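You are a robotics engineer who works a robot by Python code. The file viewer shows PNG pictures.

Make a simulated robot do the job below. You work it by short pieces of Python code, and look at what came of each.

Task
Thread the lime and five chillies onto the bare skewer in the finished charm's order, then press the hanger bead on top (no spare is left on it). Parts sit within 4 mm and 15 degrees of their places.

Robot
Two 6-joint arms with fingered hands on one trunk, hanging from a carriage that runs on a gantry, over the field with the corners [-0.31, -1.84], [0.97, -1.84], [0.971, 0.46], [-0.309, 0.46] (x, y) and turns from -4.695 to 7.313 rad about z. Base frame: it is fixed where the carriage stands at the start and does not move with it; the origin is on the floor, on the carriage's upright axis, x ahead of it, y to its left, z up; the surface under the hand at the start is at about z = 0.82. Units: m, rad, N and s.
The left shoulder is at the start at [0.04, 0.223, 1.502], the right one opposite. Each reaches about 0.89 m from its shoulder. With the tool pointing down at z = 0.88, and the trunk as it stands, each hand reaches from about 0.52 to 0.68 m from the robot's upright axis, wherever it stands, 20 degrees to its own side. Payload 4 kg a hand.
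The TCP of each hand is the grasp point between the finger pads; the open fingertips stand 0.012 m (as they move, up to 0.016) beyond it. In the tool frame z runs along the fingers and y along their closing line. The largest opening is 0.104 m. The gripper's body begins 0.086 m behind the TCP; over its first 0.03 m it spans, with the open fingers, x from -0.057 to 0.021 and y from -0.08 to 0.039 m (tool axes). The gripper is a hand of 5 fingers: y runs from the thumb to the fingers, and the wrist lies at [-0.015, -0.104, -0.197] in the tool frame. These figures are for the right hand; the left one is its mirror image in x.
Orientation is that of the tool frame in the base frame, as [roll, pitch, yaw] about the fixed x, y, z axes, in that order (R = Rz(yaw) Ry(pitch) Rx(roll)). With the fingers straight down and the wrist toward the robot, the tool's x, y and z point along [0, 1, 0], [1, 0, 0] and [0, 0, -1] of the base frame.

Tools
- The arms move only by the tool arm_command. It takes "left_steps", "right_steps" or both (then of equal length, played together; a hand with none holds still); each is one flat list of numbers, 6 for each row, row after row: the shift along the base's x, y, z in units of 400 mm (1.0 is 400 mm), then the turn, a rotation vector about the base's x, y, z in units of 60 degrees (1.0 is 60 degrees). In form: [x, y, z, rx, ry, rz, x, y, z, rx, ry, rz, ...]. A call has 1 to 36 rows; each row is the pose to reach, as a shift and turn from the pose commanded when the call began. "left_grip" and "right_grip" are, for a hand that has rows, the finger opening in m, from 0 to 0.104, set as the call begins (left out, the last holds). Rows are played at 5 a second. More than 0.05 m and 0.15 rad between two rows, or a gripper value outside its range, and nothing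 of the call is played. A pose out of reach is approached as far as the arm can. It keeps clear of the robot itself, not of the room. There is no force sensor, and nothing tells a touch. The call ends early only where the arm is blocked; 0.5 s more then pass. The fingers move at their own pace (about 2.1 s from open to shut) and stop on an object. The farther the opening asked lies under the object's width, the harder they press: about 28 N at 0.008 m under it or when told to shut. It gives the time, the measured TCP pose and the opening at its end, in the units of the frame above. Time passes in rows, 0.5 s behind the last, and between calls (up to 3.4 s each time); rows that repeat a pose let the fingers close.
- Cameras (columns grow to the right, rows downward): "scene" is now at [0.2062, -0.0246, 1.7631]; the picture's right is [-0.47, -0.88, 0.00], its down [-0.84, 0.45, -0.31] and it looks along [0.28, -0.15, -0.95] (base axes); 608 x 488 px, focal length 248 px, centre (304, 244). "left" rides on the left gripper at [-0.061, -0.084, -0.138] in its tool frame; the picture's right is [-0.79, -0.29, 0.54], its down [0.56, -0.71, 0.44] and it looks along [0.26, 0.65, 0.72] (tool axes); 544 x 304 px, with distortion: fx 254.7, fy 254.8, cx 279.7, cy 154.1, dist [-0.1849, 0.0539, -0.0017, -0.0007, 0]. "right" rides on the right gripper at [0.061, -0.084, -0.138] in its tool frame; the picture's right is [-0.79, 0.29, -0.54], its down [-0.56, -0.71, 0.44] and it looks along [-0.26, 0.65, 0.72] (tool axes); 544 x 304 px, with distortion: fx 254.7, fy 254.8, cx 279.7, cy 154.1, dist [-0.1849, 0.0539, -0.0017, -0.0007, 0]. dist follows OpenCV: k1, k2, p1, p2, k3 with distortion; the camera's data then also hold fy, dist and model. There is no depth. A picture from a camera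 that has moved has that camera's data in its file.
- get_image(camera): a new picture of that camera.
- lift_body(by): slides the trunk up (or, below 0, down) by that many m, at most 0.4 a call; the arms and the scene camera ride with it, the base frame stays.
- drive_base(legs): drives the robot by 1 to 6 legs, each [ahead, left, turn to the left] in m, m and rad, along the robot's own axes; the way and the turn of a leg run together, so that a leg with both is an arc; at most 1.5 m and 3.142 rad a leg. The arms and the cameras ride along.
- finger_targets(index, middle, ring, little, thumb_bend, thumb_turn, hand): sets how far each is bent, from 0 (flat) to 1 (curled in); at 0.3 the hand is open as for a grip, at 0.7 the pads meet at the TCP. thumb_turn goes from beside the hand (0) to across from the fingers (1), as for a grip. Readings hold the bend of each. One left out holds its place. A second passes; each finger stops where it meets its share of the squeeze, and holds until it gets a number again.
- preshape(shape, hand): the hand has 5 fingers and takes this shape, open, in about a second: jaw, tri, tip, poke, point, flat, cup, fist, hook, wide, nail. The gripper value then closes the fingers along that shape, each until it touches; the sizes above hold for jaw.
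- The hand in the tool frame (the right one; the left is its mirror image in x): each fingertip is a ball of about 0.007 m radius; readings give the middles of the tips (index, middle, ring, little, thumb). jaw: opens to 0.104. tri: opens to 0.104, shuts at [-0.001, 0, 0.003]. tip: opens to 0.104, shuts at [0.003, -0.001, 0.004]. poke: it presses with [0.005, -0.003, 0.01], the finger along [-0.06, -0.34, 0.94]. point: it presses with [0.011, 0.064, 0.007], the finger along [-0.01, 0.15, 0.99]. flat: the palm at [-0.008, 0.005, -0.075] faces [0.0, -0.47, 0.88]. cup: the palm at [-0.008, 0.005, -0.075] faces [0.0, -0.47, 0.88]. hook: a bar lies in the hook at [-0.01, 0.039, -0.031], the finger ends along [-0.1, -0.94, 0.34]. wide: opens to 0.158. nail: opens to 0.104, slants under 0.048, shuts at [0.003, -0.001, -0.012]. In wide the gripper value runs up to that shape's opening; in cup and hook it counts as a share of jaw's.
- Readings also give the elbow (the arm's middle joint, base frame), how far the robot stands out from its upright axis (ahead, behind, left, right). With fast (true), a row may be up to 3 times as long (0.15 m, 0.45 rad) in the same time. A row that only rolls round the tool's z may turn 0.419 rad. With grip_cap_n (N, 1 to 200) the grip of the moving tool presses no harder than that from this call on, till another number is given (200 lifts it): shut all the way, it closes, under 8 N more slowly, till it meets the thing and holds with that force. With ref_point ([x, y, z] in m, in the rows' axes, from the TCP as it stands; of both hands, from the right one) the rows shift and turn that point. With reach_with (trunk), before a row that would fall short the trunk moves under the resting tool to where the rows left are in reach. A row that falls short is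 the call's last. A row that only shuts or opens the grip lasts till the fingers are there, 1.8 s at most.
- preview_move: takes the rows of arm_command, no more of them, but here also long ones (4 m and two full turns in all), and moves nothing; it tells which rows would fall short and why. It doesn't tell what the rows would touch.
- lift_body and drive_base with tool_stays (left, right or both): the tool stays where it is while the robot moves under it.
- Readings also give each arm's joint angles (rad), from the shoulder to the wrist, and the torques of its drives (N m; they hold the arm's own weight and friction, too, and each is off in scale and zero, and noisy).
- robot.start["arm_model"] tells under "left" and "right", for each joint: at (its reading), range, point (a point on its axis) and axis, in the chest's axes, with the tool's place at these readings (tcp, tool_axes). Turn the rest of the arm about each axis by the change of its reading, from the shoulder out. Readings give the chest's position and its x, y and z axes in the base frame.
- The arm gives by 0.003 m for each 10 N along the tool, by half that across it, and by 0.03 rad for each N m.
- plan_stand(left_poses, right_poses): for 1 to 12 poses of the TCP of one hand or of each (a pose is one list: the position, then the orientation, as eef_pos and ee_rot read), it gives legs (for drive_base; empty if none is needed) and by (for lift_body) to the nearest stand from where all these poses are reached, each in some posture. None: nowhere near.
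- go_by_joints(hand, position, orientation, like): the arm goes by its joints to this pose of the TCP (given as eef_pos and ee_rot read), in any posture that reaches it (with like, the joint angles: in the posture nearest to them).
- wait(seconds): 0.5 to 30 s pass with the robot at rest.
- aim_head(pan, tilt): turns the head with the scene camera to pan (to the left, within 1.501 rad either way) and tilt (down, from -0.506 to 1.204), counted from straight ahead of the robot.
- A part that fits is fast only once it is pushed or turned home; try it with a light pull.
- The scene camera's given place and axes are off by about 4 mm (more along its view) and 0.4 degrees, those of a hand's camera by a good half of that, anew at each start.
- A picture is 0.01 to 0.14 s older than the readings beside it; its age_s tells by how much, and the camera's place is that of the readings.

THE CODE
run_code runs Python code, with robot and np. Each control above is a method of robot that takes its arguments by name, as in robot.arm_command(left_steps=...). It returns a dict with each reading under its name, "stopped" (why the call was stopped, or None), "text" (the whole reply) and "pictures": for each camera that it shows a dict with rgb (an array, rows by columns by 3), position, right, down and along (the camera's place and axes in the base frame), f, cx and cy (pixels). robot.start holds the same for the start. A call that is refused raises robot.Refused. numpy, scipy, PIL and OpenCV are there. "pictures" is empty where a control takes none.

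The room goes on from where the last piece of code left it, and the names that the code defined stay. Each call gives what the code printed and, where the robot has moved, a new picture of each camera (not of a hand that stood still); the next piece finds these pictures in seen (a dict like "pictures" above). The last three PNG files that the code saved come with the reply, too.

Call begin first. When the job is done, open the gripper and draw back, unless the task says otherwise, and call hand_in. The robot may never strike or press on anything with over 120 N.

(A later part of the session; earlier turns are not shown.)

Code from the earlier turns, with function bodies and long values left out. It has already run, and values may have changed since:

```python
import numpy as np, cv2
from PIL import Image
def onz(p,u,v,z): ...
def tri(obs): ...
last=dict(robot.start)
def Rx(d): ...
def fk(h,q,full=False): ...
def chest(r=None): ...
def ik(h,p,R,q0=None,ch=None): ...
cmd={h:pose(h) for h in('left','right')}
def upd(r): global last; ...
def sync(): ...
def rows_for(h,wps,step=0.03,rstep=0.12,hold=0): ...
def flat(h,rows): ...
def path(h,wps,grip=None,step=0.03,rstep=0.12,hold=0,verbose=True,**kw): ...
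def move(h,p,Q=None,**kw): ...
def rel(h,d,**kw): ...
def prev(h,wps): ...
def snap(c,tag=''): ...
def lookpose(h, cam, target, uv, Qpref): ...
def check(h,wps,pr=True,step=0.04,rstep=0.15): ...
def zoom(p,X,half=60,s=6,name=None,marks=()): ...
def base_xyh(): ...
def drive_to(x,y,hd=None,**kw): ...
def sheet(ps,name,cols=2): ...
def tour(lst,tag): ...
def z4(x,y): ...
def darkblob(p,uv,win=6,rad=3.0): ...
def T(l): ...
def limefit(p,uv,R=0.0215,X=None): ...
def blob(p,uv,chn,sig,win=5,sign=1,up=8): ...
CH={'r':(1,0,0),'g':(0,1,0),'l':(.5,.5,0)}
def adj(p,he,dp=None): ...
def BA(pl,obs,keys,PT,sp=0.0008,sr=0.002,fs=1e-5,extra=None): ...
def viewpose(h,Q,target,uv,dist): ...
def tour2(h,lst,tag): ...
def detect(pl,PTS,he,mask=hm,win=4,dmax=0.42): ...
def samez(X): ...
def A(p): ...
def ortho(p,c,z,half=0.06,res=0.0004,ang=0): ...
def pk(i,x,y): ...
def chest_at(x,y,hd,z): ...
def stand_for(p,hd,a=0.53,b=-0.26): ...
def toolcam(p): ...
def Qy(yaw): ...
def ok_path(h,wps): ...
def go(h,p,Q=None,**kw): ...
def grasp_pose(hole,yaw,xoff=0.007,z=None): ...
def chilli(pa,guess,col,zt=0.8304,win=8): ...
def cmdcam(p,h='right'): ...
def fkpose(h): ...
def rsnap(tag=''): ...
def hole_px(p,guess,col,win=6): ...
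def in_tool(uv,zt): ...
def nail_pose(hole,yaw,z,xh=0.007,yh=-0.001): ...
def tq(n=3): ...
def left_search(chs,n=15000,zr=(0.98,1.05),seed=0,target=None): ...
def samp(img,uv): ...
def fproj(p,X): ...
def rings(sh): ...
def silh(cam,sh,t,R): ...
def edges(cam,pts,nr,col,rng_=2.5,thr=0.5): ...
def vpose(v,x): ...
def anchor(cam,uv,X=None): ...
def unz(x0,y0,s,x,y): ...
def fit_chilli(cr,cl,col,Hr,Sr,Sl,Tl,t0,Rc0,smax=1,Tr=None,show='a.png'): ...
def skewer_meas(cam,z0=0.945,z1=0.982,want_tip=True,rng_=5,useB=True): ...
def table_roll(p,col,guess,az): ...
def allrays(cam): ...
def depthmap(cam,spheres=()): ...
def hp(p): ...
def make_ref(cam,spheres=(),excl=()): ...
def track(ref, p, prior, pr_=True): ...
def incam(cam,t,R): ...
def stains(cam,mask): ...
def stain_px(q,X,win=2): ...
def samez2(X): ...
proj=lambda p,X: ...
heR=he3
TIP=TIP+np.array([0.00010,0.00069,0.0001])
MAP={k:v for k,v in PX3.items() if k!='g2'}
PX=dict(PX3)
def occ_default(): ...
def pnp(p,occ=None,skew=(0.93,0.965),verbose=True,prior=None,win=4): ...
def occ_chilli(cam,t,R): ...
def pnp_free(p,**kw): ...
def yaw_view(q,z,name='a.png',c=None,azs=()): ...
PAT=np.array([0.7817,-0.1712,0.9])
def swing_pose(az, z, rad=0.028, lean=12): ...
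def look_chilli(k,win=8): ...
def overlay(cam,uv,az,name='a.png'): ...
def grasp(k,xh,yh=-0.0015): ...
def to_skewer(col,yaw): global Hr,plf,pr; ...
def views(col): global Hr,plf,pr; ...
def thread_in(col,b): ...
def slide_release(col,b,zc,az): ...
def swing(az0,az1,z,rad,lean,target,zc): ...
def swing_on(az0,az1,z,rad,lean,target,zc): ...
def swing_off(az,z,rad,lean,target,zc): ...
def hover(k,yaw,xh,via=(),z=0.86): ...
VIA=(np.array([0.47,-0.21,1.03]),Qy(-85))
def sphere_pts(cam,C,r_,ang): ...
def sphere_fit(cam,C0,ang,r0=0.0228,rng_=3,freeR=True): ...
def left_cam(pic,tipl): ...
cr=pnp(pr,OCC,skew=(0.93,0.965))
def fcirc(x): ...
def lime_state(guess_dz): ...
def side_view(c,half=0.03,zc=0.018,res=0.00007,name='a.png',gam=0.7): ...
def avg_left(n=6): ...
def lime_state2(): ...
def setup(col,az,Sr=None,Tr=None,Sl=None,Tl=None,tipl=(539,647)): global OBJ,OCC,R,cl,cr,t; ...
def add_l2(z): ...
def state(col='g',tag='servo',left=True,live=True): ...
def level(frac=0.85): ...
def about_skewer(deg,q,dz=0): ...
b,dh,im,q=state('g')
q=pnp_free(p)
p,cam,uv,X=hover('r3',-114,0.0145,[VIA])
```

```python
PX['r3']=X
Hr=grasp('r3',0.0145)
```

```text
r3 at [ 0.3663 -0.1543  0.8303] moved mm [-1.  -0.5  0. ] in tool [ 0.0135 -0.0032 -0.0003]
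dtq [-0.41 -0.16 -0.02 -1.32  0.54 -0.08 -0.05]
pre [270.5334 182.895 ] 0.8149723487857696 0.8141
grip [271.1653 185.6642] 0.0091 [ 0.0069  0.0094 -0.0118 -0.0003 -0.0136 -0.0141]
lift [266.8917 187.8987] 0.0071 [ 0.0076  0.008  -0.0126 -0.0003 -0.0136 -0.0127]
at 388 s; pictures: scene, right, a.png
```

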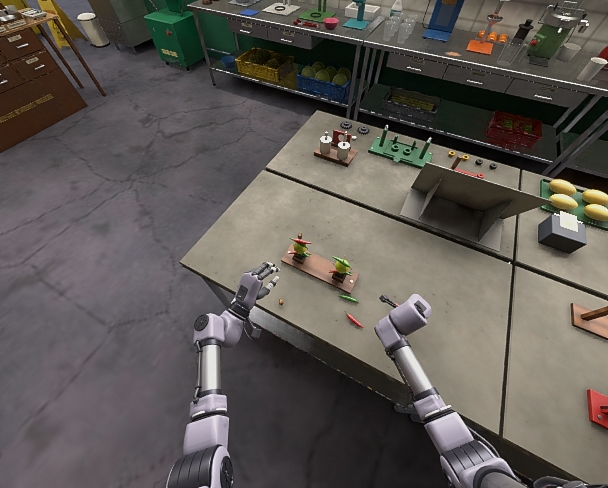

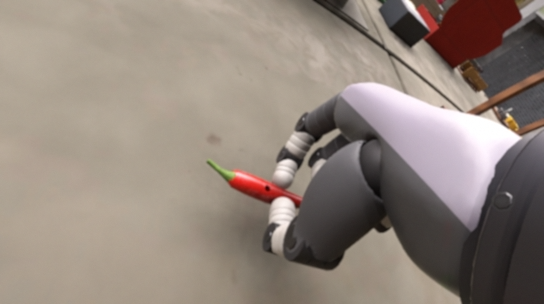

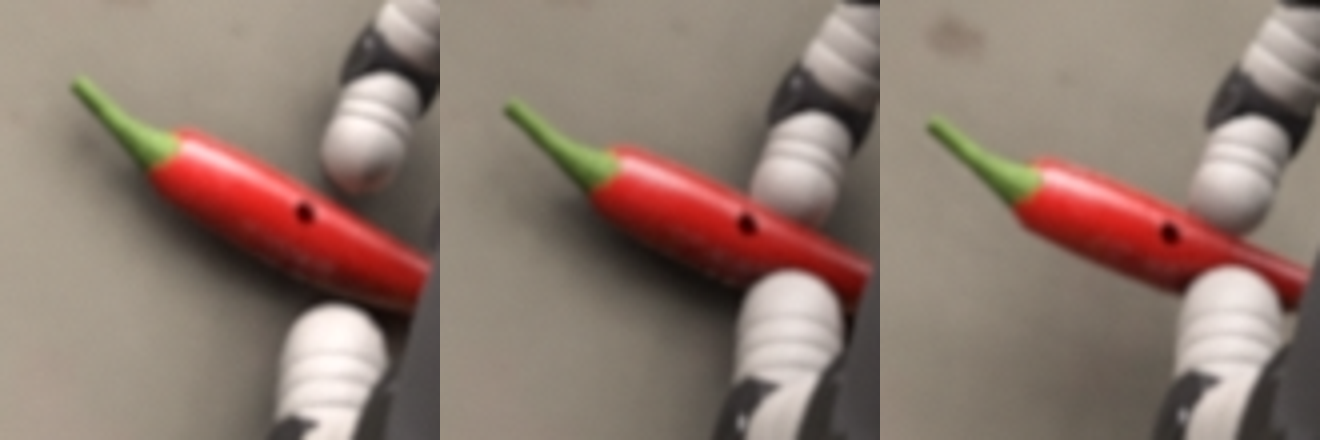

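```python
wp=[(np.r_[cmd['right'][0][:2],0.90],None),(VIA[0]+[0,0,0.01],VIA[1])];assert ok_path('right',wp)
path('right',wp,step=0.025)
to_skewer('r',-86)
```

```text
right at [ 0.4677 -0.21    1.0404] err mm [-2.3  0.   0.4] rot err deg [ 0.09  0.07 -0.02] w 0.0069
right at [ 0.4678 -0.2099  1.0402] err mm [-2.2  0.1  0.2] rot err deg [-0.03  0.06 -0.02] w 0.0069
right at [ 0.596  -0.1764  1.0396] err mm [-1.4  0.6 -0.4] rot err deg [0.15 0.01 0.47] w 0.0069
right at [ 0.5971 -0.1774  1.0054] err mm [-0.3 -0.4 -0.6] rot err deg [ 0.03  0.   -0.1 ] w 0.0069
Hr [266.5885 187.5855]
a.png x0,y0,s 185 125 8
b 400 97 12
at 394 s; pictures: scene, right, a.png, b.png
```

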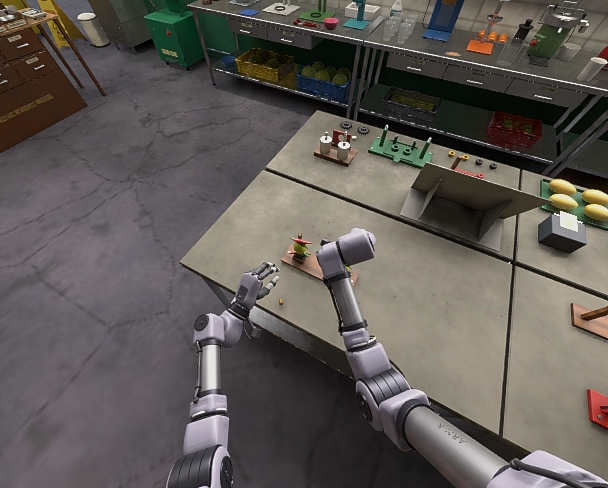

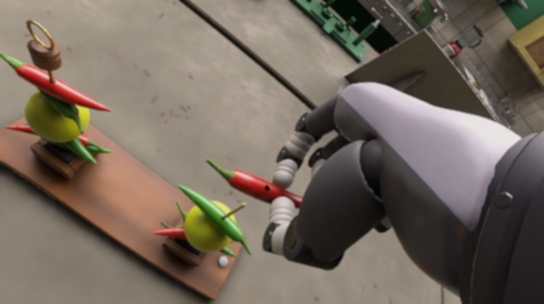

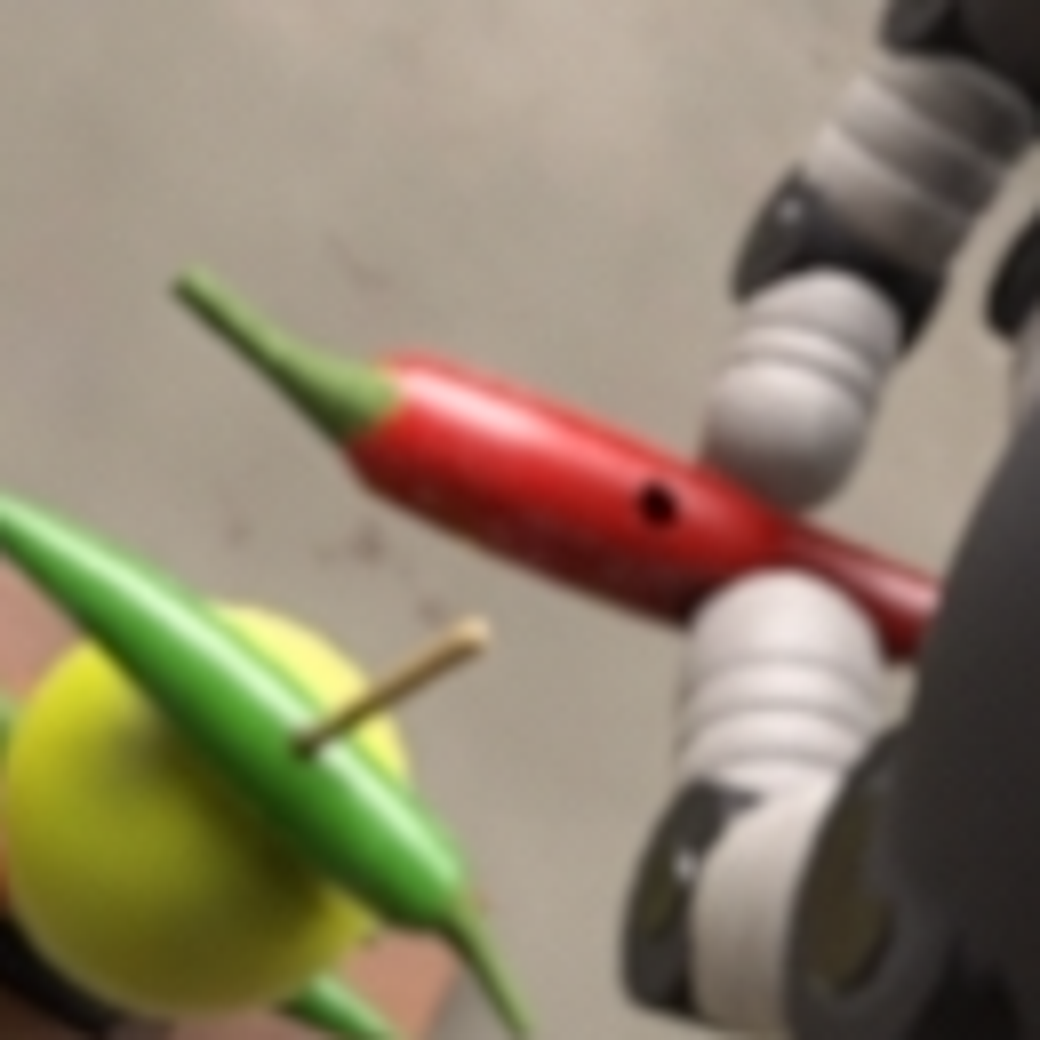

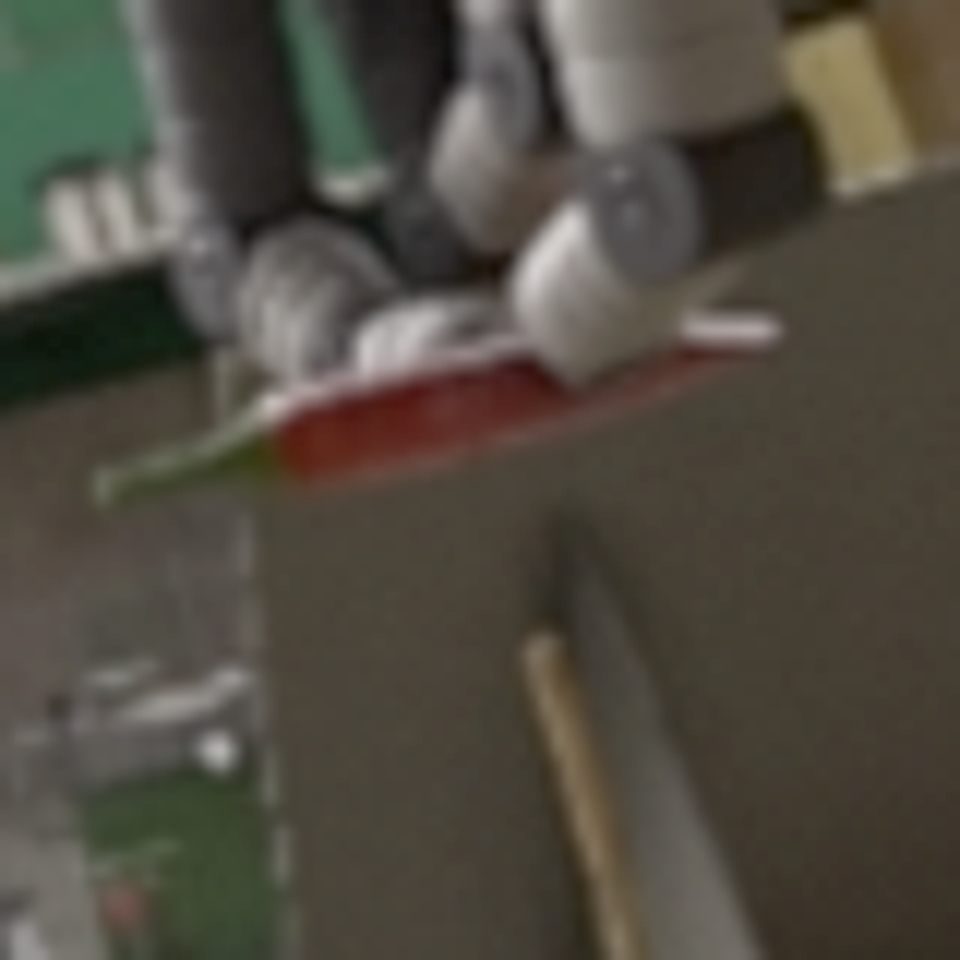

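```python
SKW=(0.970,0.982)
b=setup('r',196,Sr=(185,279),Sl=(102,487),Tl=(778,334),tipl=(543,649))
print(fproj(cr,TIP),unz(185,125,8,464,640))
```

```text
pnp [ 0.4  0.1 -0.6  0.6 -0.6 -0.4] ['screw', 's03', 's07', 's08', 's10', 's11', 's12', 's13', 's14'] res rms 0.36 max 0.6 skewer res -0.3
skewer across, free pnp -0.08411346795175151
pnp [ 0.3  0.2 -0.6  0.5 -0.8 -0.3] ['screw', 's03', 's07', 's08', 's10', 's11', 's12', 's13', 's14'] res rms 0.35 max 0.6 skewer res 0.1
res [ 0.1  0.1 -0.6 -0.7  2.1 -0.  -0.5  0.1 -0.2  0.6 -0.3 -0.3 -0.   0.2  0.2  0.1  0.4 -0.1 -0.7 -0.2 -0.   0.2]
sd mm/centirad [0.13 0.33 0.38 4.45 0.9  0.93 0.16] bias 0.42
centre-TIP mm [-0.38 -1.88 27.34] bottom-TIP [-0.39 -1.59 22.05] roll,pitch,yaw [  -3.1    0.7 -164.1]
in tool [ 0.0133 -0.0039 -0.0076]
[243.177  203.7985] [242.5625 204.5625]
at 394 s; pictures: a.png
```

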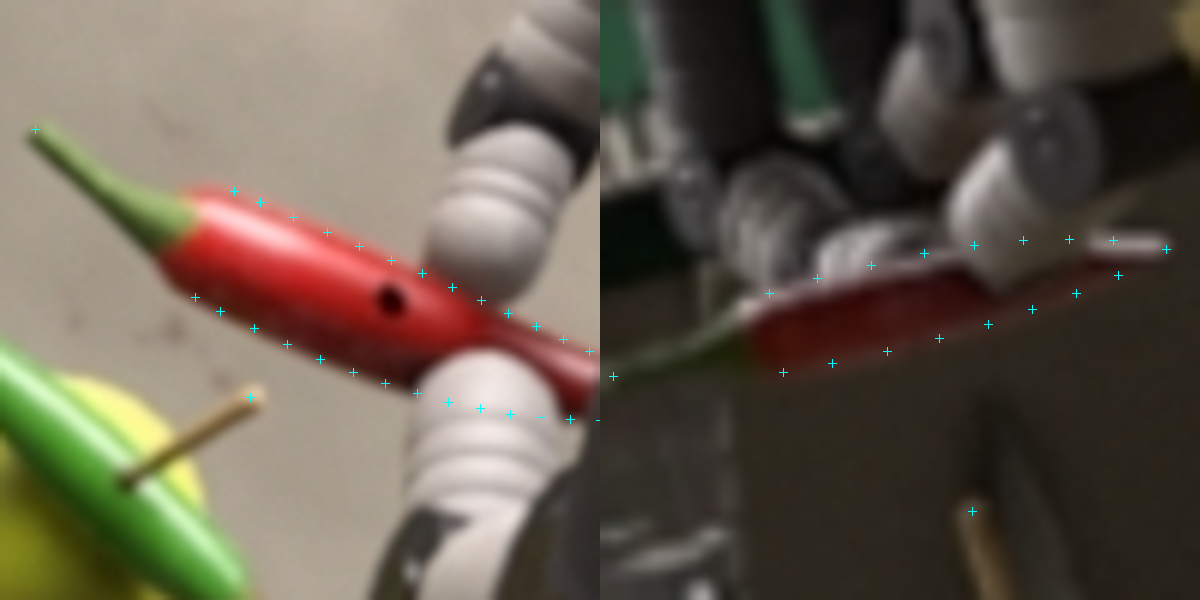

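```python
X0=np.r_[TIP[:2],0.946];d=np.linalg.norm(X0-cr['position'])
u,st_=blob(cr,fproj(cr,X0),CH['g'],max(1.1,0.0013*255/d),3);MAP['g5']=onz(cr,*u,0.946);print((MAP['g5']-X0)*1e3,st_)
b=thread_in('r',b)
```

```text
[-0.1513  1.305   0.    ] 14.001396989924423
cmd z 0.9949 bottom-TIP [ 0.5  -1.65 11.09] rpy [  -3.2    0.7 -164.1] hole px moved [-0.4  -2.12] tq [7.77, -1.28, 0.32] w 0.0068
cmd z 0.9899 bottom-TIP [ 0.28 -0.51  5.33] rpy [  -3.1    0.7 -164.1] hole px moved [-0.41 -2.11] tq [7.36, -1.2, 0.45] w 0.0068
cmd z 0.9880 bottom-TIP [ 0.22 -0.43  4.25] rpy [  -3.1    0.7 -164.1] hole px moved [-0.37 -2.08] tq [7.61, -1.28, 0.34] w 0.0068
cmd z 0.9860 bottom-TIP [-0.72  0.74  2.39] rpy [  -3.1    0.7 -164.1] hole px moved [ 0.01 -1.31] tq [7.63, -1.31, 0.33] w 0.0066
cmd z 0.9840 bottom-TIP [-0.5   0.47  0.15] rpy [  -3.1    0.6 -164.1] hole px moved [ 0.11 -1.37] tq [7.42, -1.3, 0.46] w 0.0066
cmd z 0.9820 bottom-TIP [ 0.14  0.26 -2.7 ] rpy [  -3.1    0.7 -164. ] hole px moved [ 0.07 -1.32] tq [7.71, -1.28, 0.47] w 0.0066
cmd z 0.9800 bottom-TIP [-0.04  0.43 -3.77] rpy [  -3.1    0.6 -164.1] hole px moved [-0.52 -0.73] tq [7.84, -1.22, 0.41] w 0.0061
chilli moved
at 399 s; pictures: scene, right, a.png
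```

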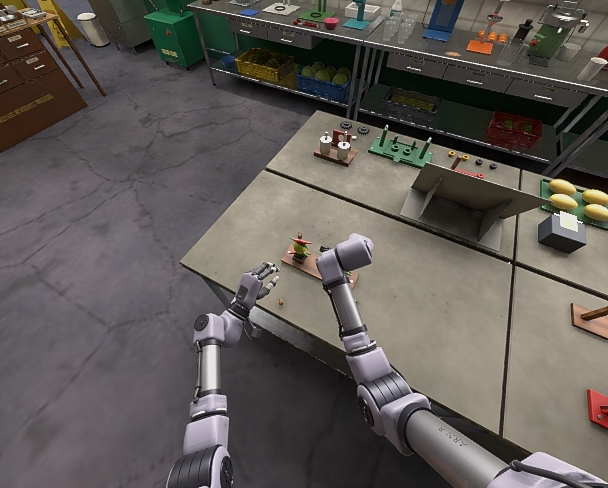

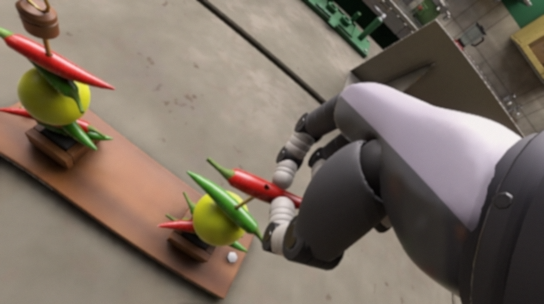

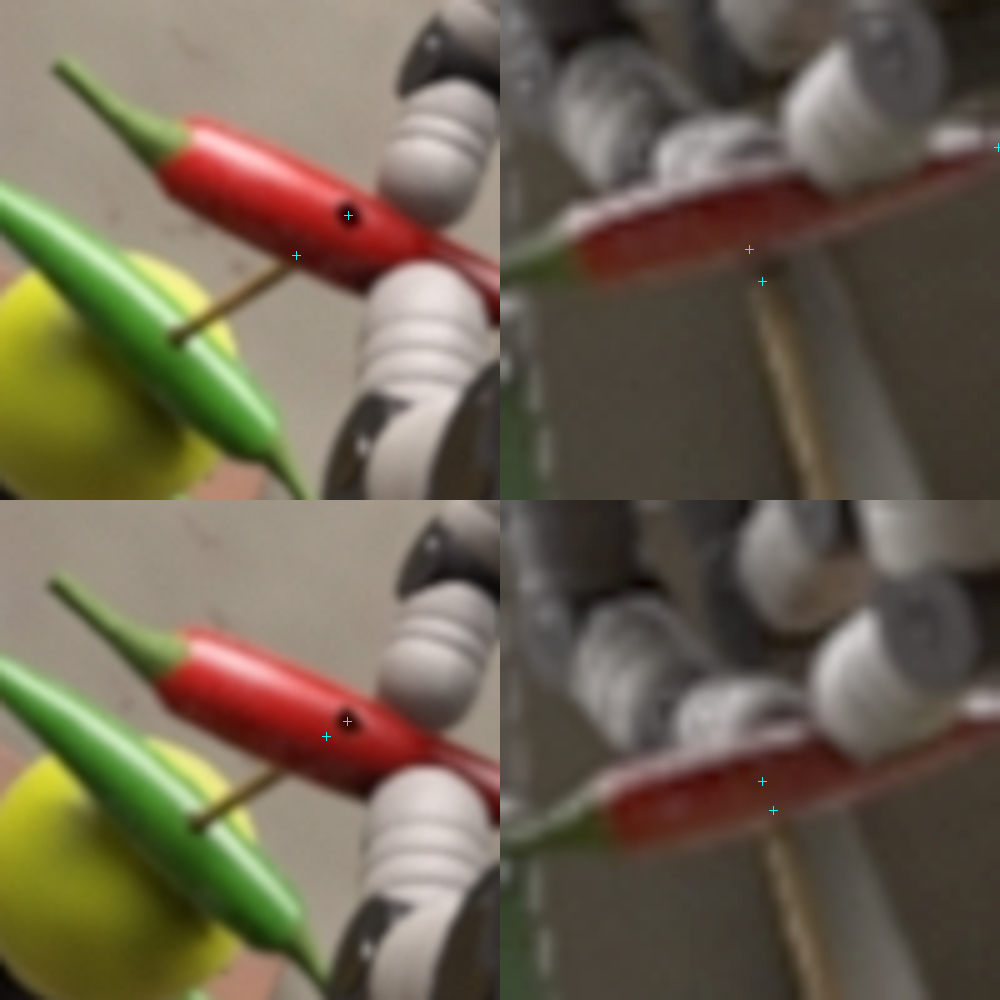

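```python
for dz in(3,4,6,8):
    rel('right',[-0.5*b[0]*1e-3,-0.5*b[1]*1e-3,-dz*1e-3],step=0.003,hold=2,verbose=False)
    b,dh,im,q=state('r');assert np.linalg.norm(dh)<4.5
MAP.pop('g5',None)
path('right',about_skewer(-4,q),hold=1,verbose=False)
rel('right',[-0.5*b[0]*1e-3,-0.5*b[1]*1e-3,-0.006],step=0.003,hold=2,verbose=False);b,dh,im,q=state('r')
side_view(avg_left(3),0.05,-0.035,0.00011);
```

```text
cmd z 0.9770 bottom-TIP [-0.8   0.2  -7.73] rpy [  -3.1    0.8 -164.1] hole px moved [-0.39 -1.17] tq [7.28, -1.28, 0.38] w 0.0061
cmd z 0.9730 bottom-TIP [ -0.54   0.52 -11.07] rpy [  -3.1    0.7 -164.1] hole px moved [-0.66  0.83] tq [7.3, -1.35, 0.44] w 0.0061
cmd z 0.9670 bottom-TIP [ -0.36   0.86 -17.46] rpy [  -3.1    0.8 -164.1] hole px moved [-0.09 -0.15] tq [8.04, -1.31, 0.32] w 0.0061
cmd z 0.9590 bottom-TIP [  0.94  -0.4  -26.26] rpy [  -3.2    0.6 -164.2] hole px moved [-0.52 -0.03] tq [8.12, -1.38, 0.41] w 0.006
cmd z 0.9530 bottom-TIP [ -0.89   0.18 -30.78] rpy [  -3.     0.8 -167.9] hole px moved [-0.33 -0.19] tq [7.93, -1.38, 0.38] w 0.006
at 405 s; pictures: scene, right, a.png
```

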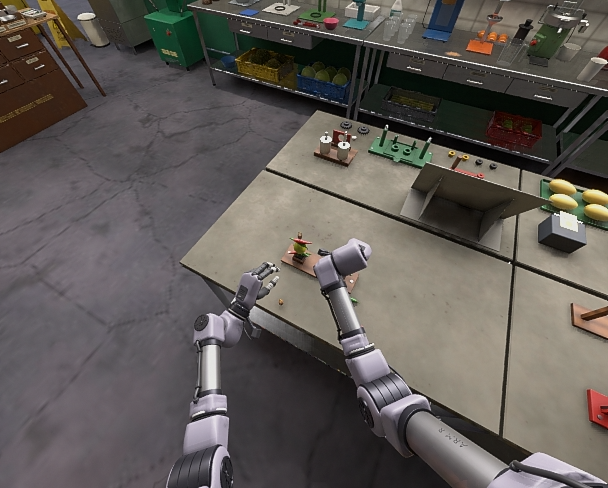

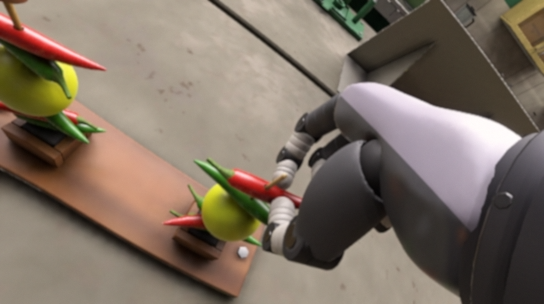

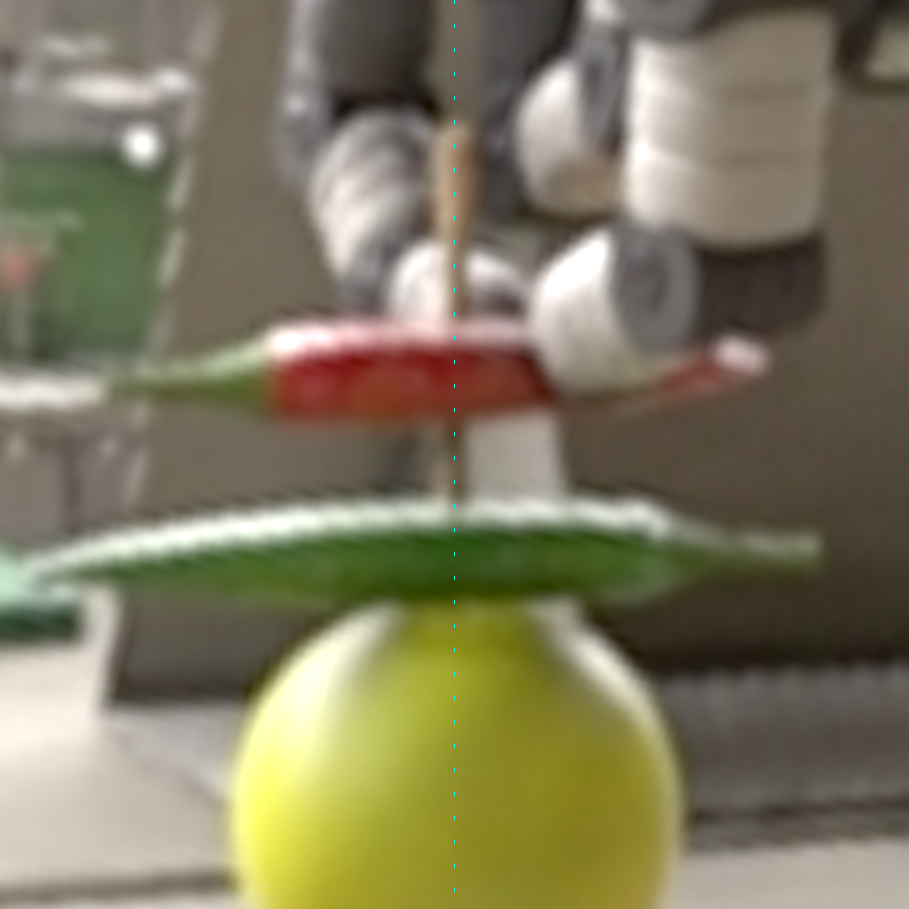

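```python
rel('right',[-0.4*b[0]*1e-3,-0.4*b[1]*1e-3,-0.007],step=0.003,hold=2,verbose=False);b,dh,im,q=state('r')
move('right',*cmd['right'],grip=0.02,hold=6,verbose=False)
rel('right',-cmd['right'][1][:,0]*0.003+[0,0,0.012],step=0.004,verbose=False)
rel('right',[0,0,0.07],step=0.012,hold=1,verbose=False)
go('right',[0.585,-0.185,1.04],Qy(-75))
p=rsnap('after');q=pnp_free(p)
sheet([yaw_view(q,0.952,None,azs=[197]),yaw_view(q,0.951,None,c=PAT,azs=[197])],'a.png');side_view(avg_left(3),0.08,-0.065,0.00017,'b.png');
```

```text
cmd z 0.9460 bottom-TIP [  0.24  -0.36 -39.11] rpy [  -3.1    0.8 -167.9] hole px moved [-0.2   0.24] tq [7.95, -1.37, 0.32] w 0.006
right at [ 0.584  -0.1851  1.0402] err mm [-1.  -0.1  0.2] rot err deg [0.02 0.06 0.18] w 0.0208
pnp [ 0.2  0.2 -0.6  1.  -0.3 -1.2] ['screw', 's03', 's07', 's08', 's10', 's11', 's12', 's13', 's14'] res rms 0.36 max 0.7 skewer res -0.3
at 413 s; pictures: scene, right, a.png, b.png
```

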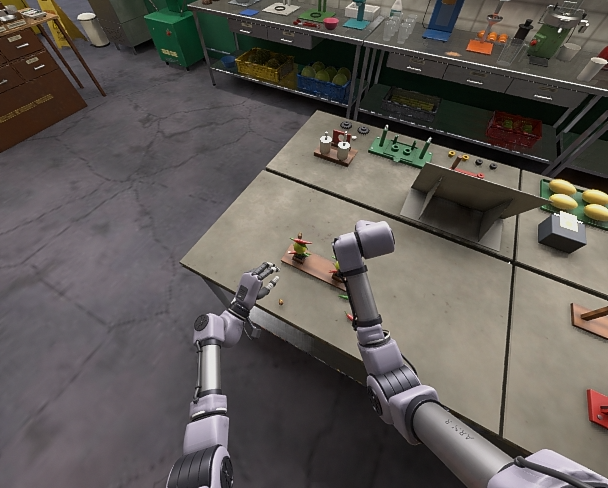

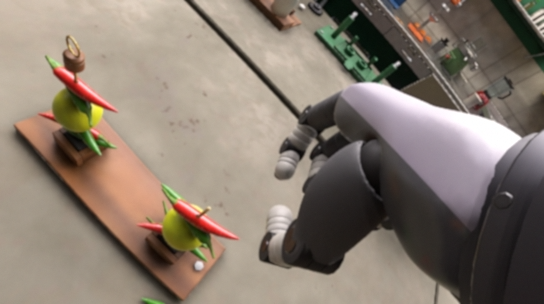

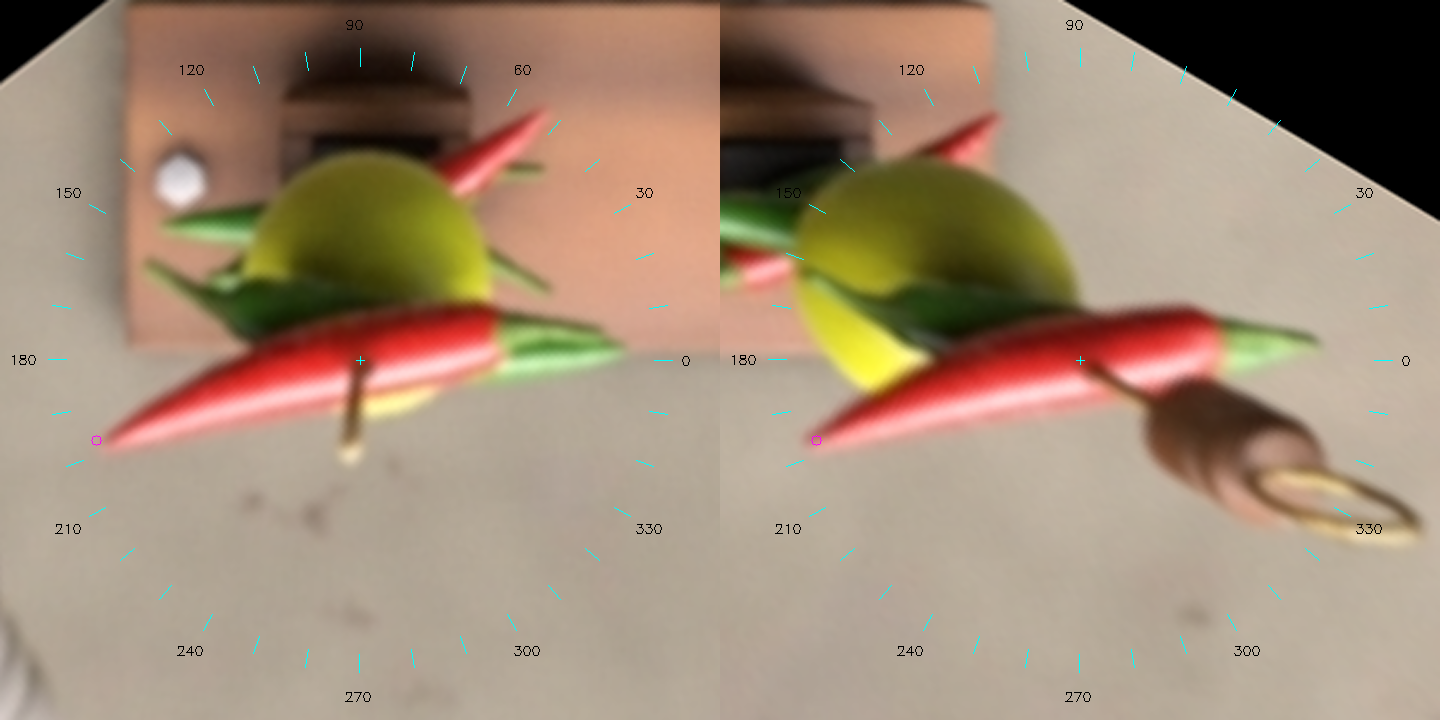

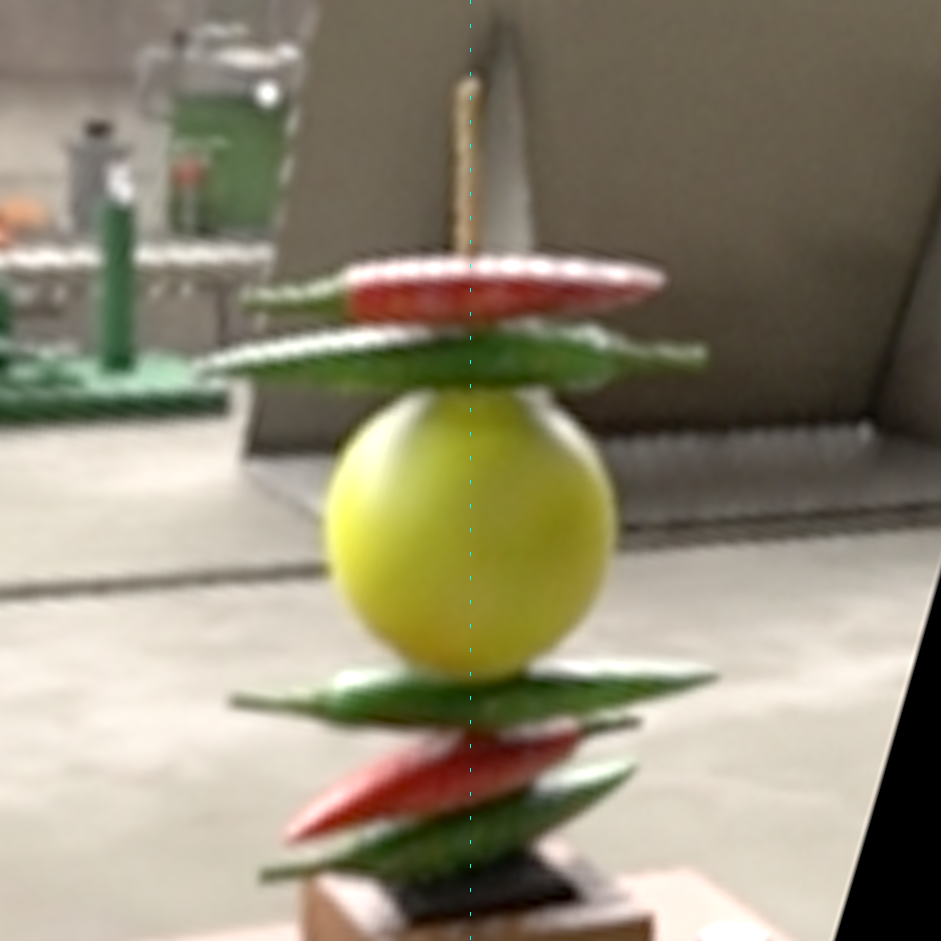

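```python
def side_at(c,X0,half=0.03,res=0.00008,gam=0.7,ticks=True):
    h=X0-c['position'];h=np.r_[h[:2]/np.linalg.norm(h[:2]),0];n_=np.array([-h[1],h[0],0])
    n=int(2*half/res);g=(np.arange(n)-(n-1)/2)*res;a,b_=np.meshgrid(g,-g)
    X=X0-a[...,None]*n_+b_[...,None]*np.array([0,0,1.])
    uv=fproj(c,X).astype(np.float32);o=cv2.remap(c['rgb'].astype(np.float32),uv[...,0],uv[...,1],cv2.INTER_CUBIC)
    o=(255*np.clip(o/np.percentile(o,99),0,1)**gam).astype(np.uint8)
    for k in range(0,n,24): cv2.line(o,(n//2,k),(n//2,k+3),(0,255,255),1)
    for z in np.arange(0.80,1.1,0.005):
        y=int(round((n-1)/2-(z-X0[2])/res))
        if 0<y<n: cv2.line(o,(0,y),(14,y),(0,255,255),1);cv2.putText(o,'%.3f'%z,(16,y+4),0,0.4,(0,255,255))
    return o
c2=avg_left(6)
sheet([side_at(c2,np.r_[PAT[:2],0.98],0.036,0.0001),side_at(c2,np.r_[TIP[:2],0.98],0.036,0.0001)],'a.png')
go('right',[0.56,-0.06,1.08],Qy(-40))
upd(robot.preshape(shape='tri',hand='right'))
move('right',*cmd['right'],grip=0.034,hold=3,grip_cap_n=200)
drive_to(0.60,0.455)
BEAD=np.array([0.7578,0.0235,0.8205])
bp=[]
for yaw,z in((-40,0.93),(-10,0.89),(-60,0.89)):
    Q=Qy(yaw);go('right',np.r_[BEAD[:2],z]-Q[:,0]*0.012,Q,hold=2);bp.append(rsnap('bead'))
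sheet([zoom(adj(p,heR),BEAD+[0,0,0.012],24,10,None,[BEAD]) for p in bp],'b.png',3)
```

```text
right at [ 0.5596 -0.0619  1.081 ] err mm [-0.4 -1.9  1. ] rot err deg [-0.12  0.22 -0.21] w 0.0208
right at [ 0.5596 -0.0622  1.0811] err mm [-0.4 -2.2  1.1] rot err deg [-0.04  0.22  0.31] w 0.0323
base [ 0.6018  0.4531 -0.7845] L [0.9813 0.0122 0.9748] R [ 0.7578 -0.0407  1.0788]
BAD PATH [[ 0.04 -0.16  2.18 -0.08 -1.58 -0.17  0.    0.24]
 [-0.04 -0.19  2.14 -0.1  -1.45 -0.18  0.    0.21]
 [-0.12 -0.21  2.08 -0.11 -1.32 -0.19  0.    0.19]
 [-0.18 -0.23  2.01 -0.11 -1.18 -0.2   0.    0.17]]
Traceback (most recent call last):
  File "code113", line 22, in <module>
    Q=Qy(yaw);go('right',np.r_[BEAD[:2],z]-Q[:,0]*0.012,Q,hold=2);bp.append(rsnap('bead'))
              ~~^^^^^^^^^^^^^^^^^^^^^^^^^^^^^^^^^^^^^^^^^^^^^^^^^
  File "code27", line 10, in go
    assert ok_path(h,[(p,Q)])
           ~~~~~~~^^^^^^^^^^^
AssertionError
at 420 s; pictures: scene, right, left, a.png
```

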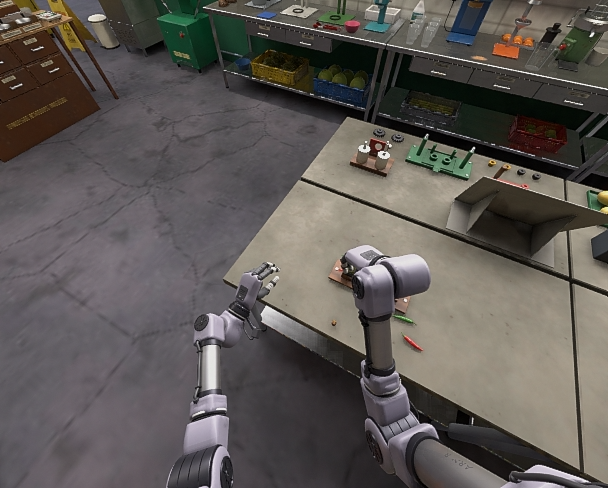

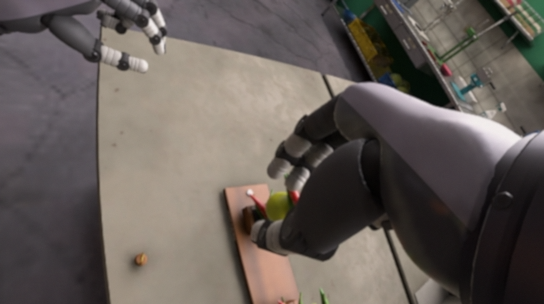

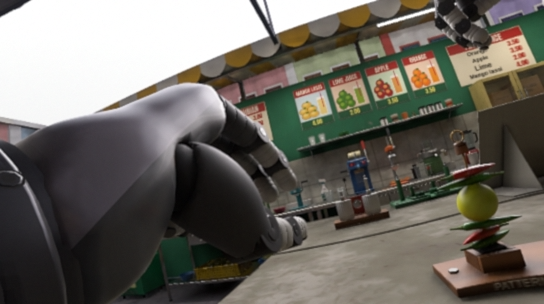

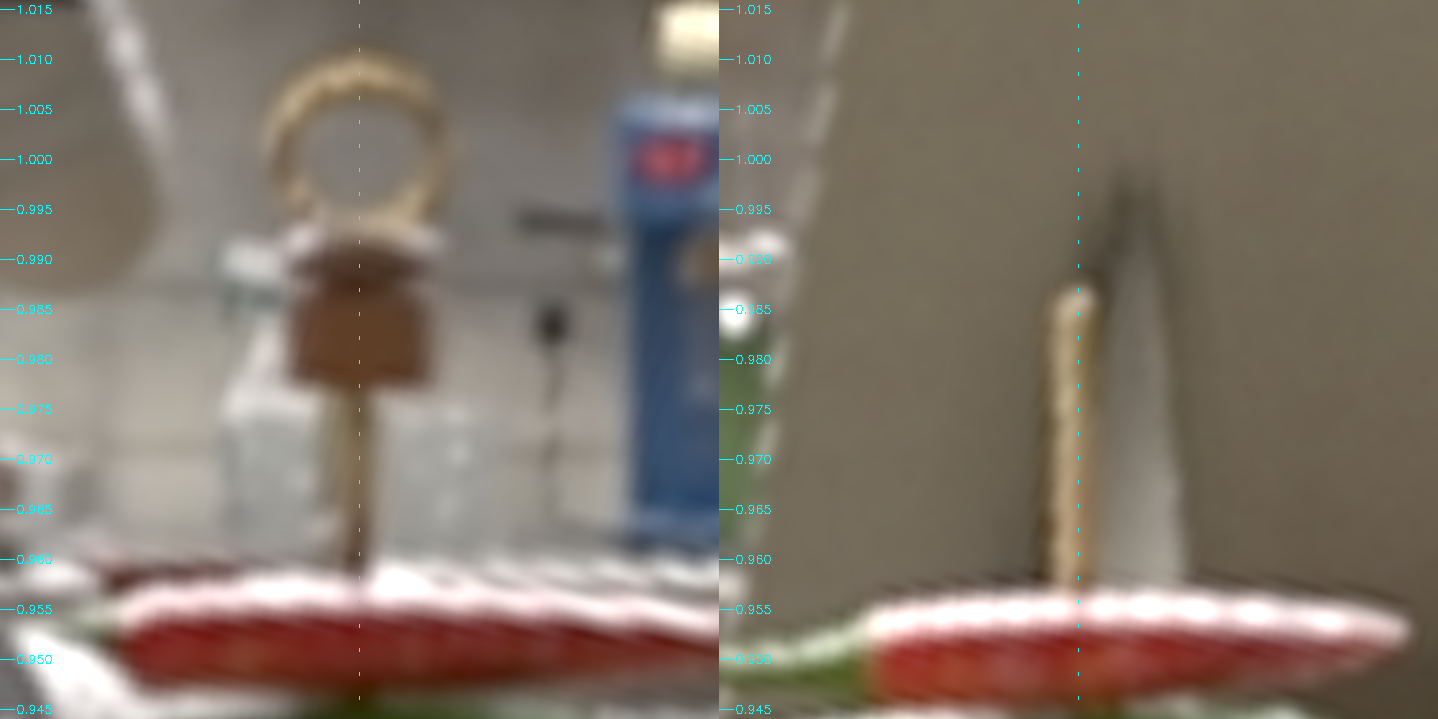

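```python
x,y=stand_for(BEAD,-20,0.47,-0.27);print(x,y)
drive_to(x,y,-20)
bp=[]
for yaw,z in((-30,0.93),(10,0.89),(-45,0.89)):
    Q=Qy(yaw);go('right',np.r_[BEAD[:2],z]-Q[:,0]*0.015,Q,hold=2);bp.append(rsnap('bead'))
sheet([zoom(adj(p,heR),BEAD+[0,0,0.012],24,10,None,[BEAD]) for p in bp],'b.png',3)
for p in bp: print(np.round(proj(adj(p,heR),BEAD+[0,0,0.012]))-24)
```

```text
0.4084899069285537 0.4379664749752596
base [ 0.4077  0.4427 -0.3539] L [0.9369 0.199  0.9751] R [0.7571 0.0601 1.0795]
right at [0.7521 0.0106 0.9303] err mm [1.8 0.1 0.3] rot err deg [ 0.07  0.13 -0.01] w 0.0323
right at [0.7614 0.0093 0.89  ] err mm [1.  0.6 0. ] rot err deg [-0.04 -0.1   0.32] w 0.0323
right at [0.7469 0.012  0.8901] err mm [-0.3 -0.9  0.1] rot err deg [-0.23  0.1  -0.08] w 0.0323
[185. 199.]
[201. 187.]
[200. 187.]
at 428 s; pictures: scene, right, left, b.png
```

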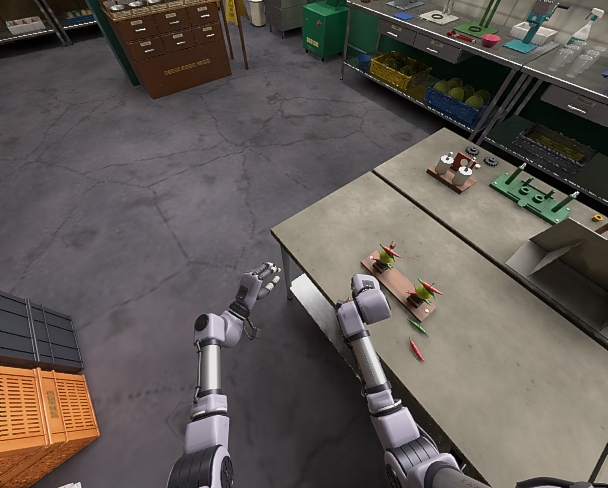

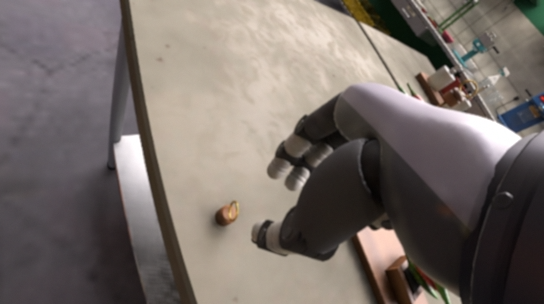

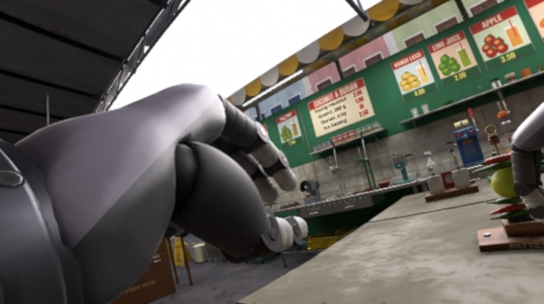

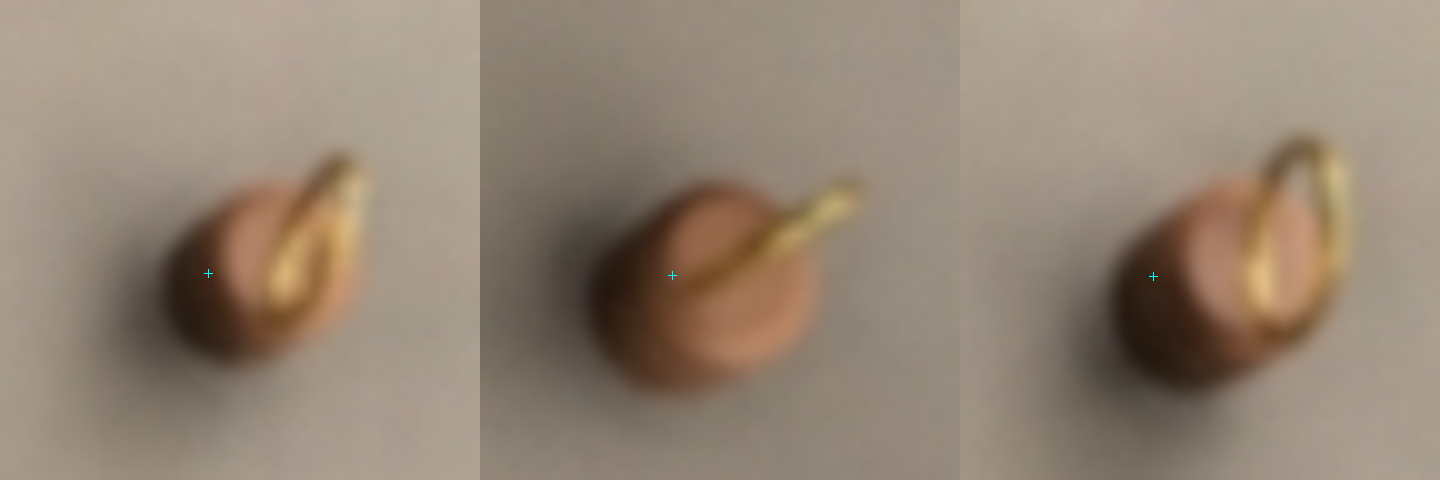

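```python
obs=[(adj(p,heR),*unz(x0,y0,10,*xy)) for p,(x0,y0),xy in zip(bp,[(185,199),(201,187),(200,187)],[(288,246),(260,280),(303,252)])]
print(tri(obs),[onz(*o,0.8362) for o in obs])
BT=np.mean([onz(*o,0.8362) for o in obs],0);BEAD=np.r_[BT[:2],0.8205]
Q=Qy(-35);p_=BEAD-Q@np.array([-0.0015,-0.001,0])
go('right',np.r_[p_[:2],0.88],Q);go('right',np.r_[p_[:2],0.850],Q,step=0.01,hold=2)
def bead_marks(C,hts=(0,0.0157),n=16):
    return [C+np.array([0.007*np.cos(a),0.007*np.sin(a),h]) for h in hts for a in np.linspace(0,2*np.pi,n,endpoint=False)]
p=rsnap('bead');zoom(cmdcam(p),(272,205),40,11,'a.png',bead_marks(BEAD));print(p['ft'][[0,1,4]],p['fk'][0]-p['cmd'][0])
```

```text
(array([0.756 , 0.0201, 0.8346]), array([0.0015, 0.001 , 0.0008])) [array([0.7572, 0.0206, 0.8362]), array([0.7543, 0.0209, 0.8362]), array([0.7551, 0.0204, 0.8362])]
right at [0.7581 0.0215 0.8821] err mm [0.9 0.2 2.1] rot err deg [-0.4   0.03  0.  ] w 0.0323
right at [0.7574 0.0217 0.8515] err mm [0.2 0.4 1.5] rot err deg [-0.26 -0.07 -0.05] w 0.0323
a.png x0,y0,s 232 165 11
[[ 0.0079  0.0236  0.0036]
 [-0.0101  0.0239  0.0039]
 [ 0.     -0.0247  0.0028]] [0.0009 0.0006 0.0015]
at 430 s; pictures: scene, right, a.png
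```

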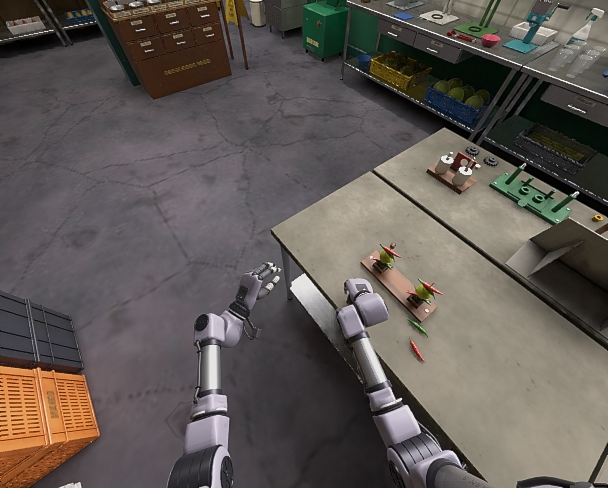

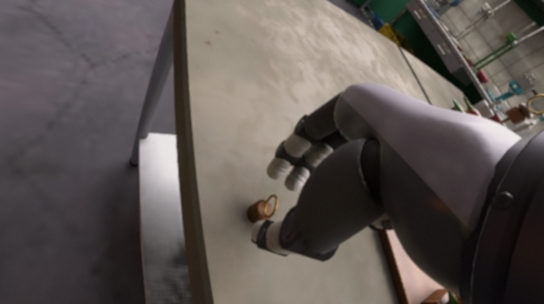

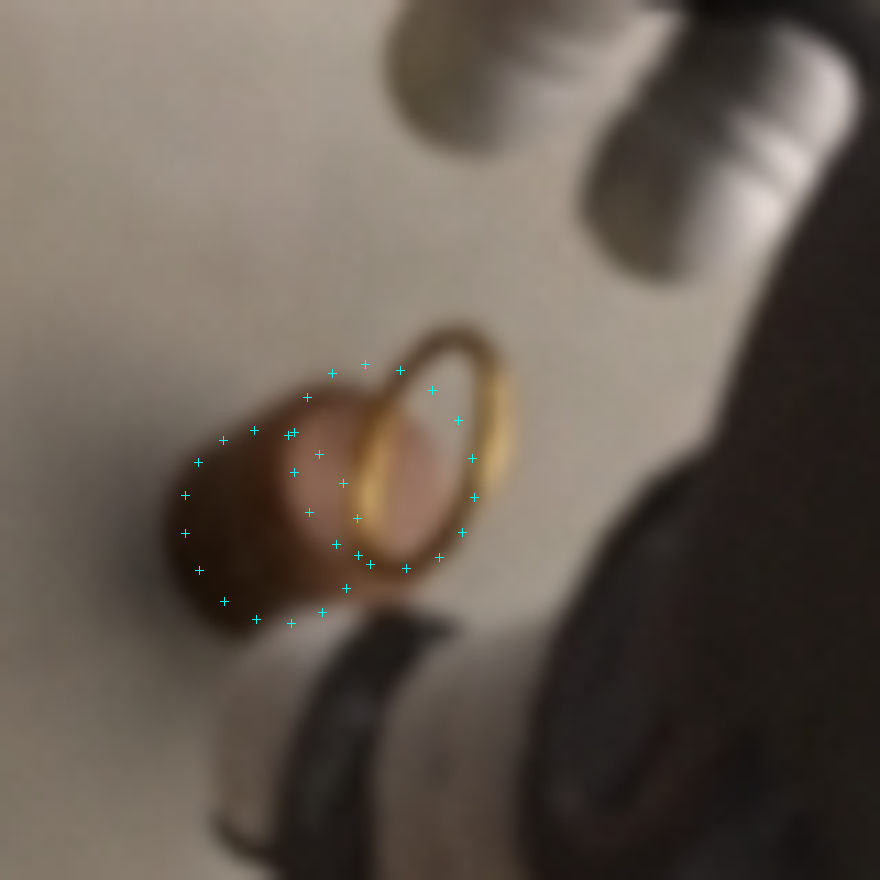

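```python
import inspect
last.pop('stopped in row 2 (right hand)',None)
p=rsnap()
Image.fromarray(p['rgb']).resize((1088,608),Image.BICUBIC).save('a.png')
c=cmdcam(p)
zoom(c,BEAD+np.array([0,0,0.014]),half=60,s=7,name='b.png',marks=bead_marks(BEAD))
```

```text
b.png x0,y0,s 205 147 7
at 430 s; pictures: a.png, b.png
```

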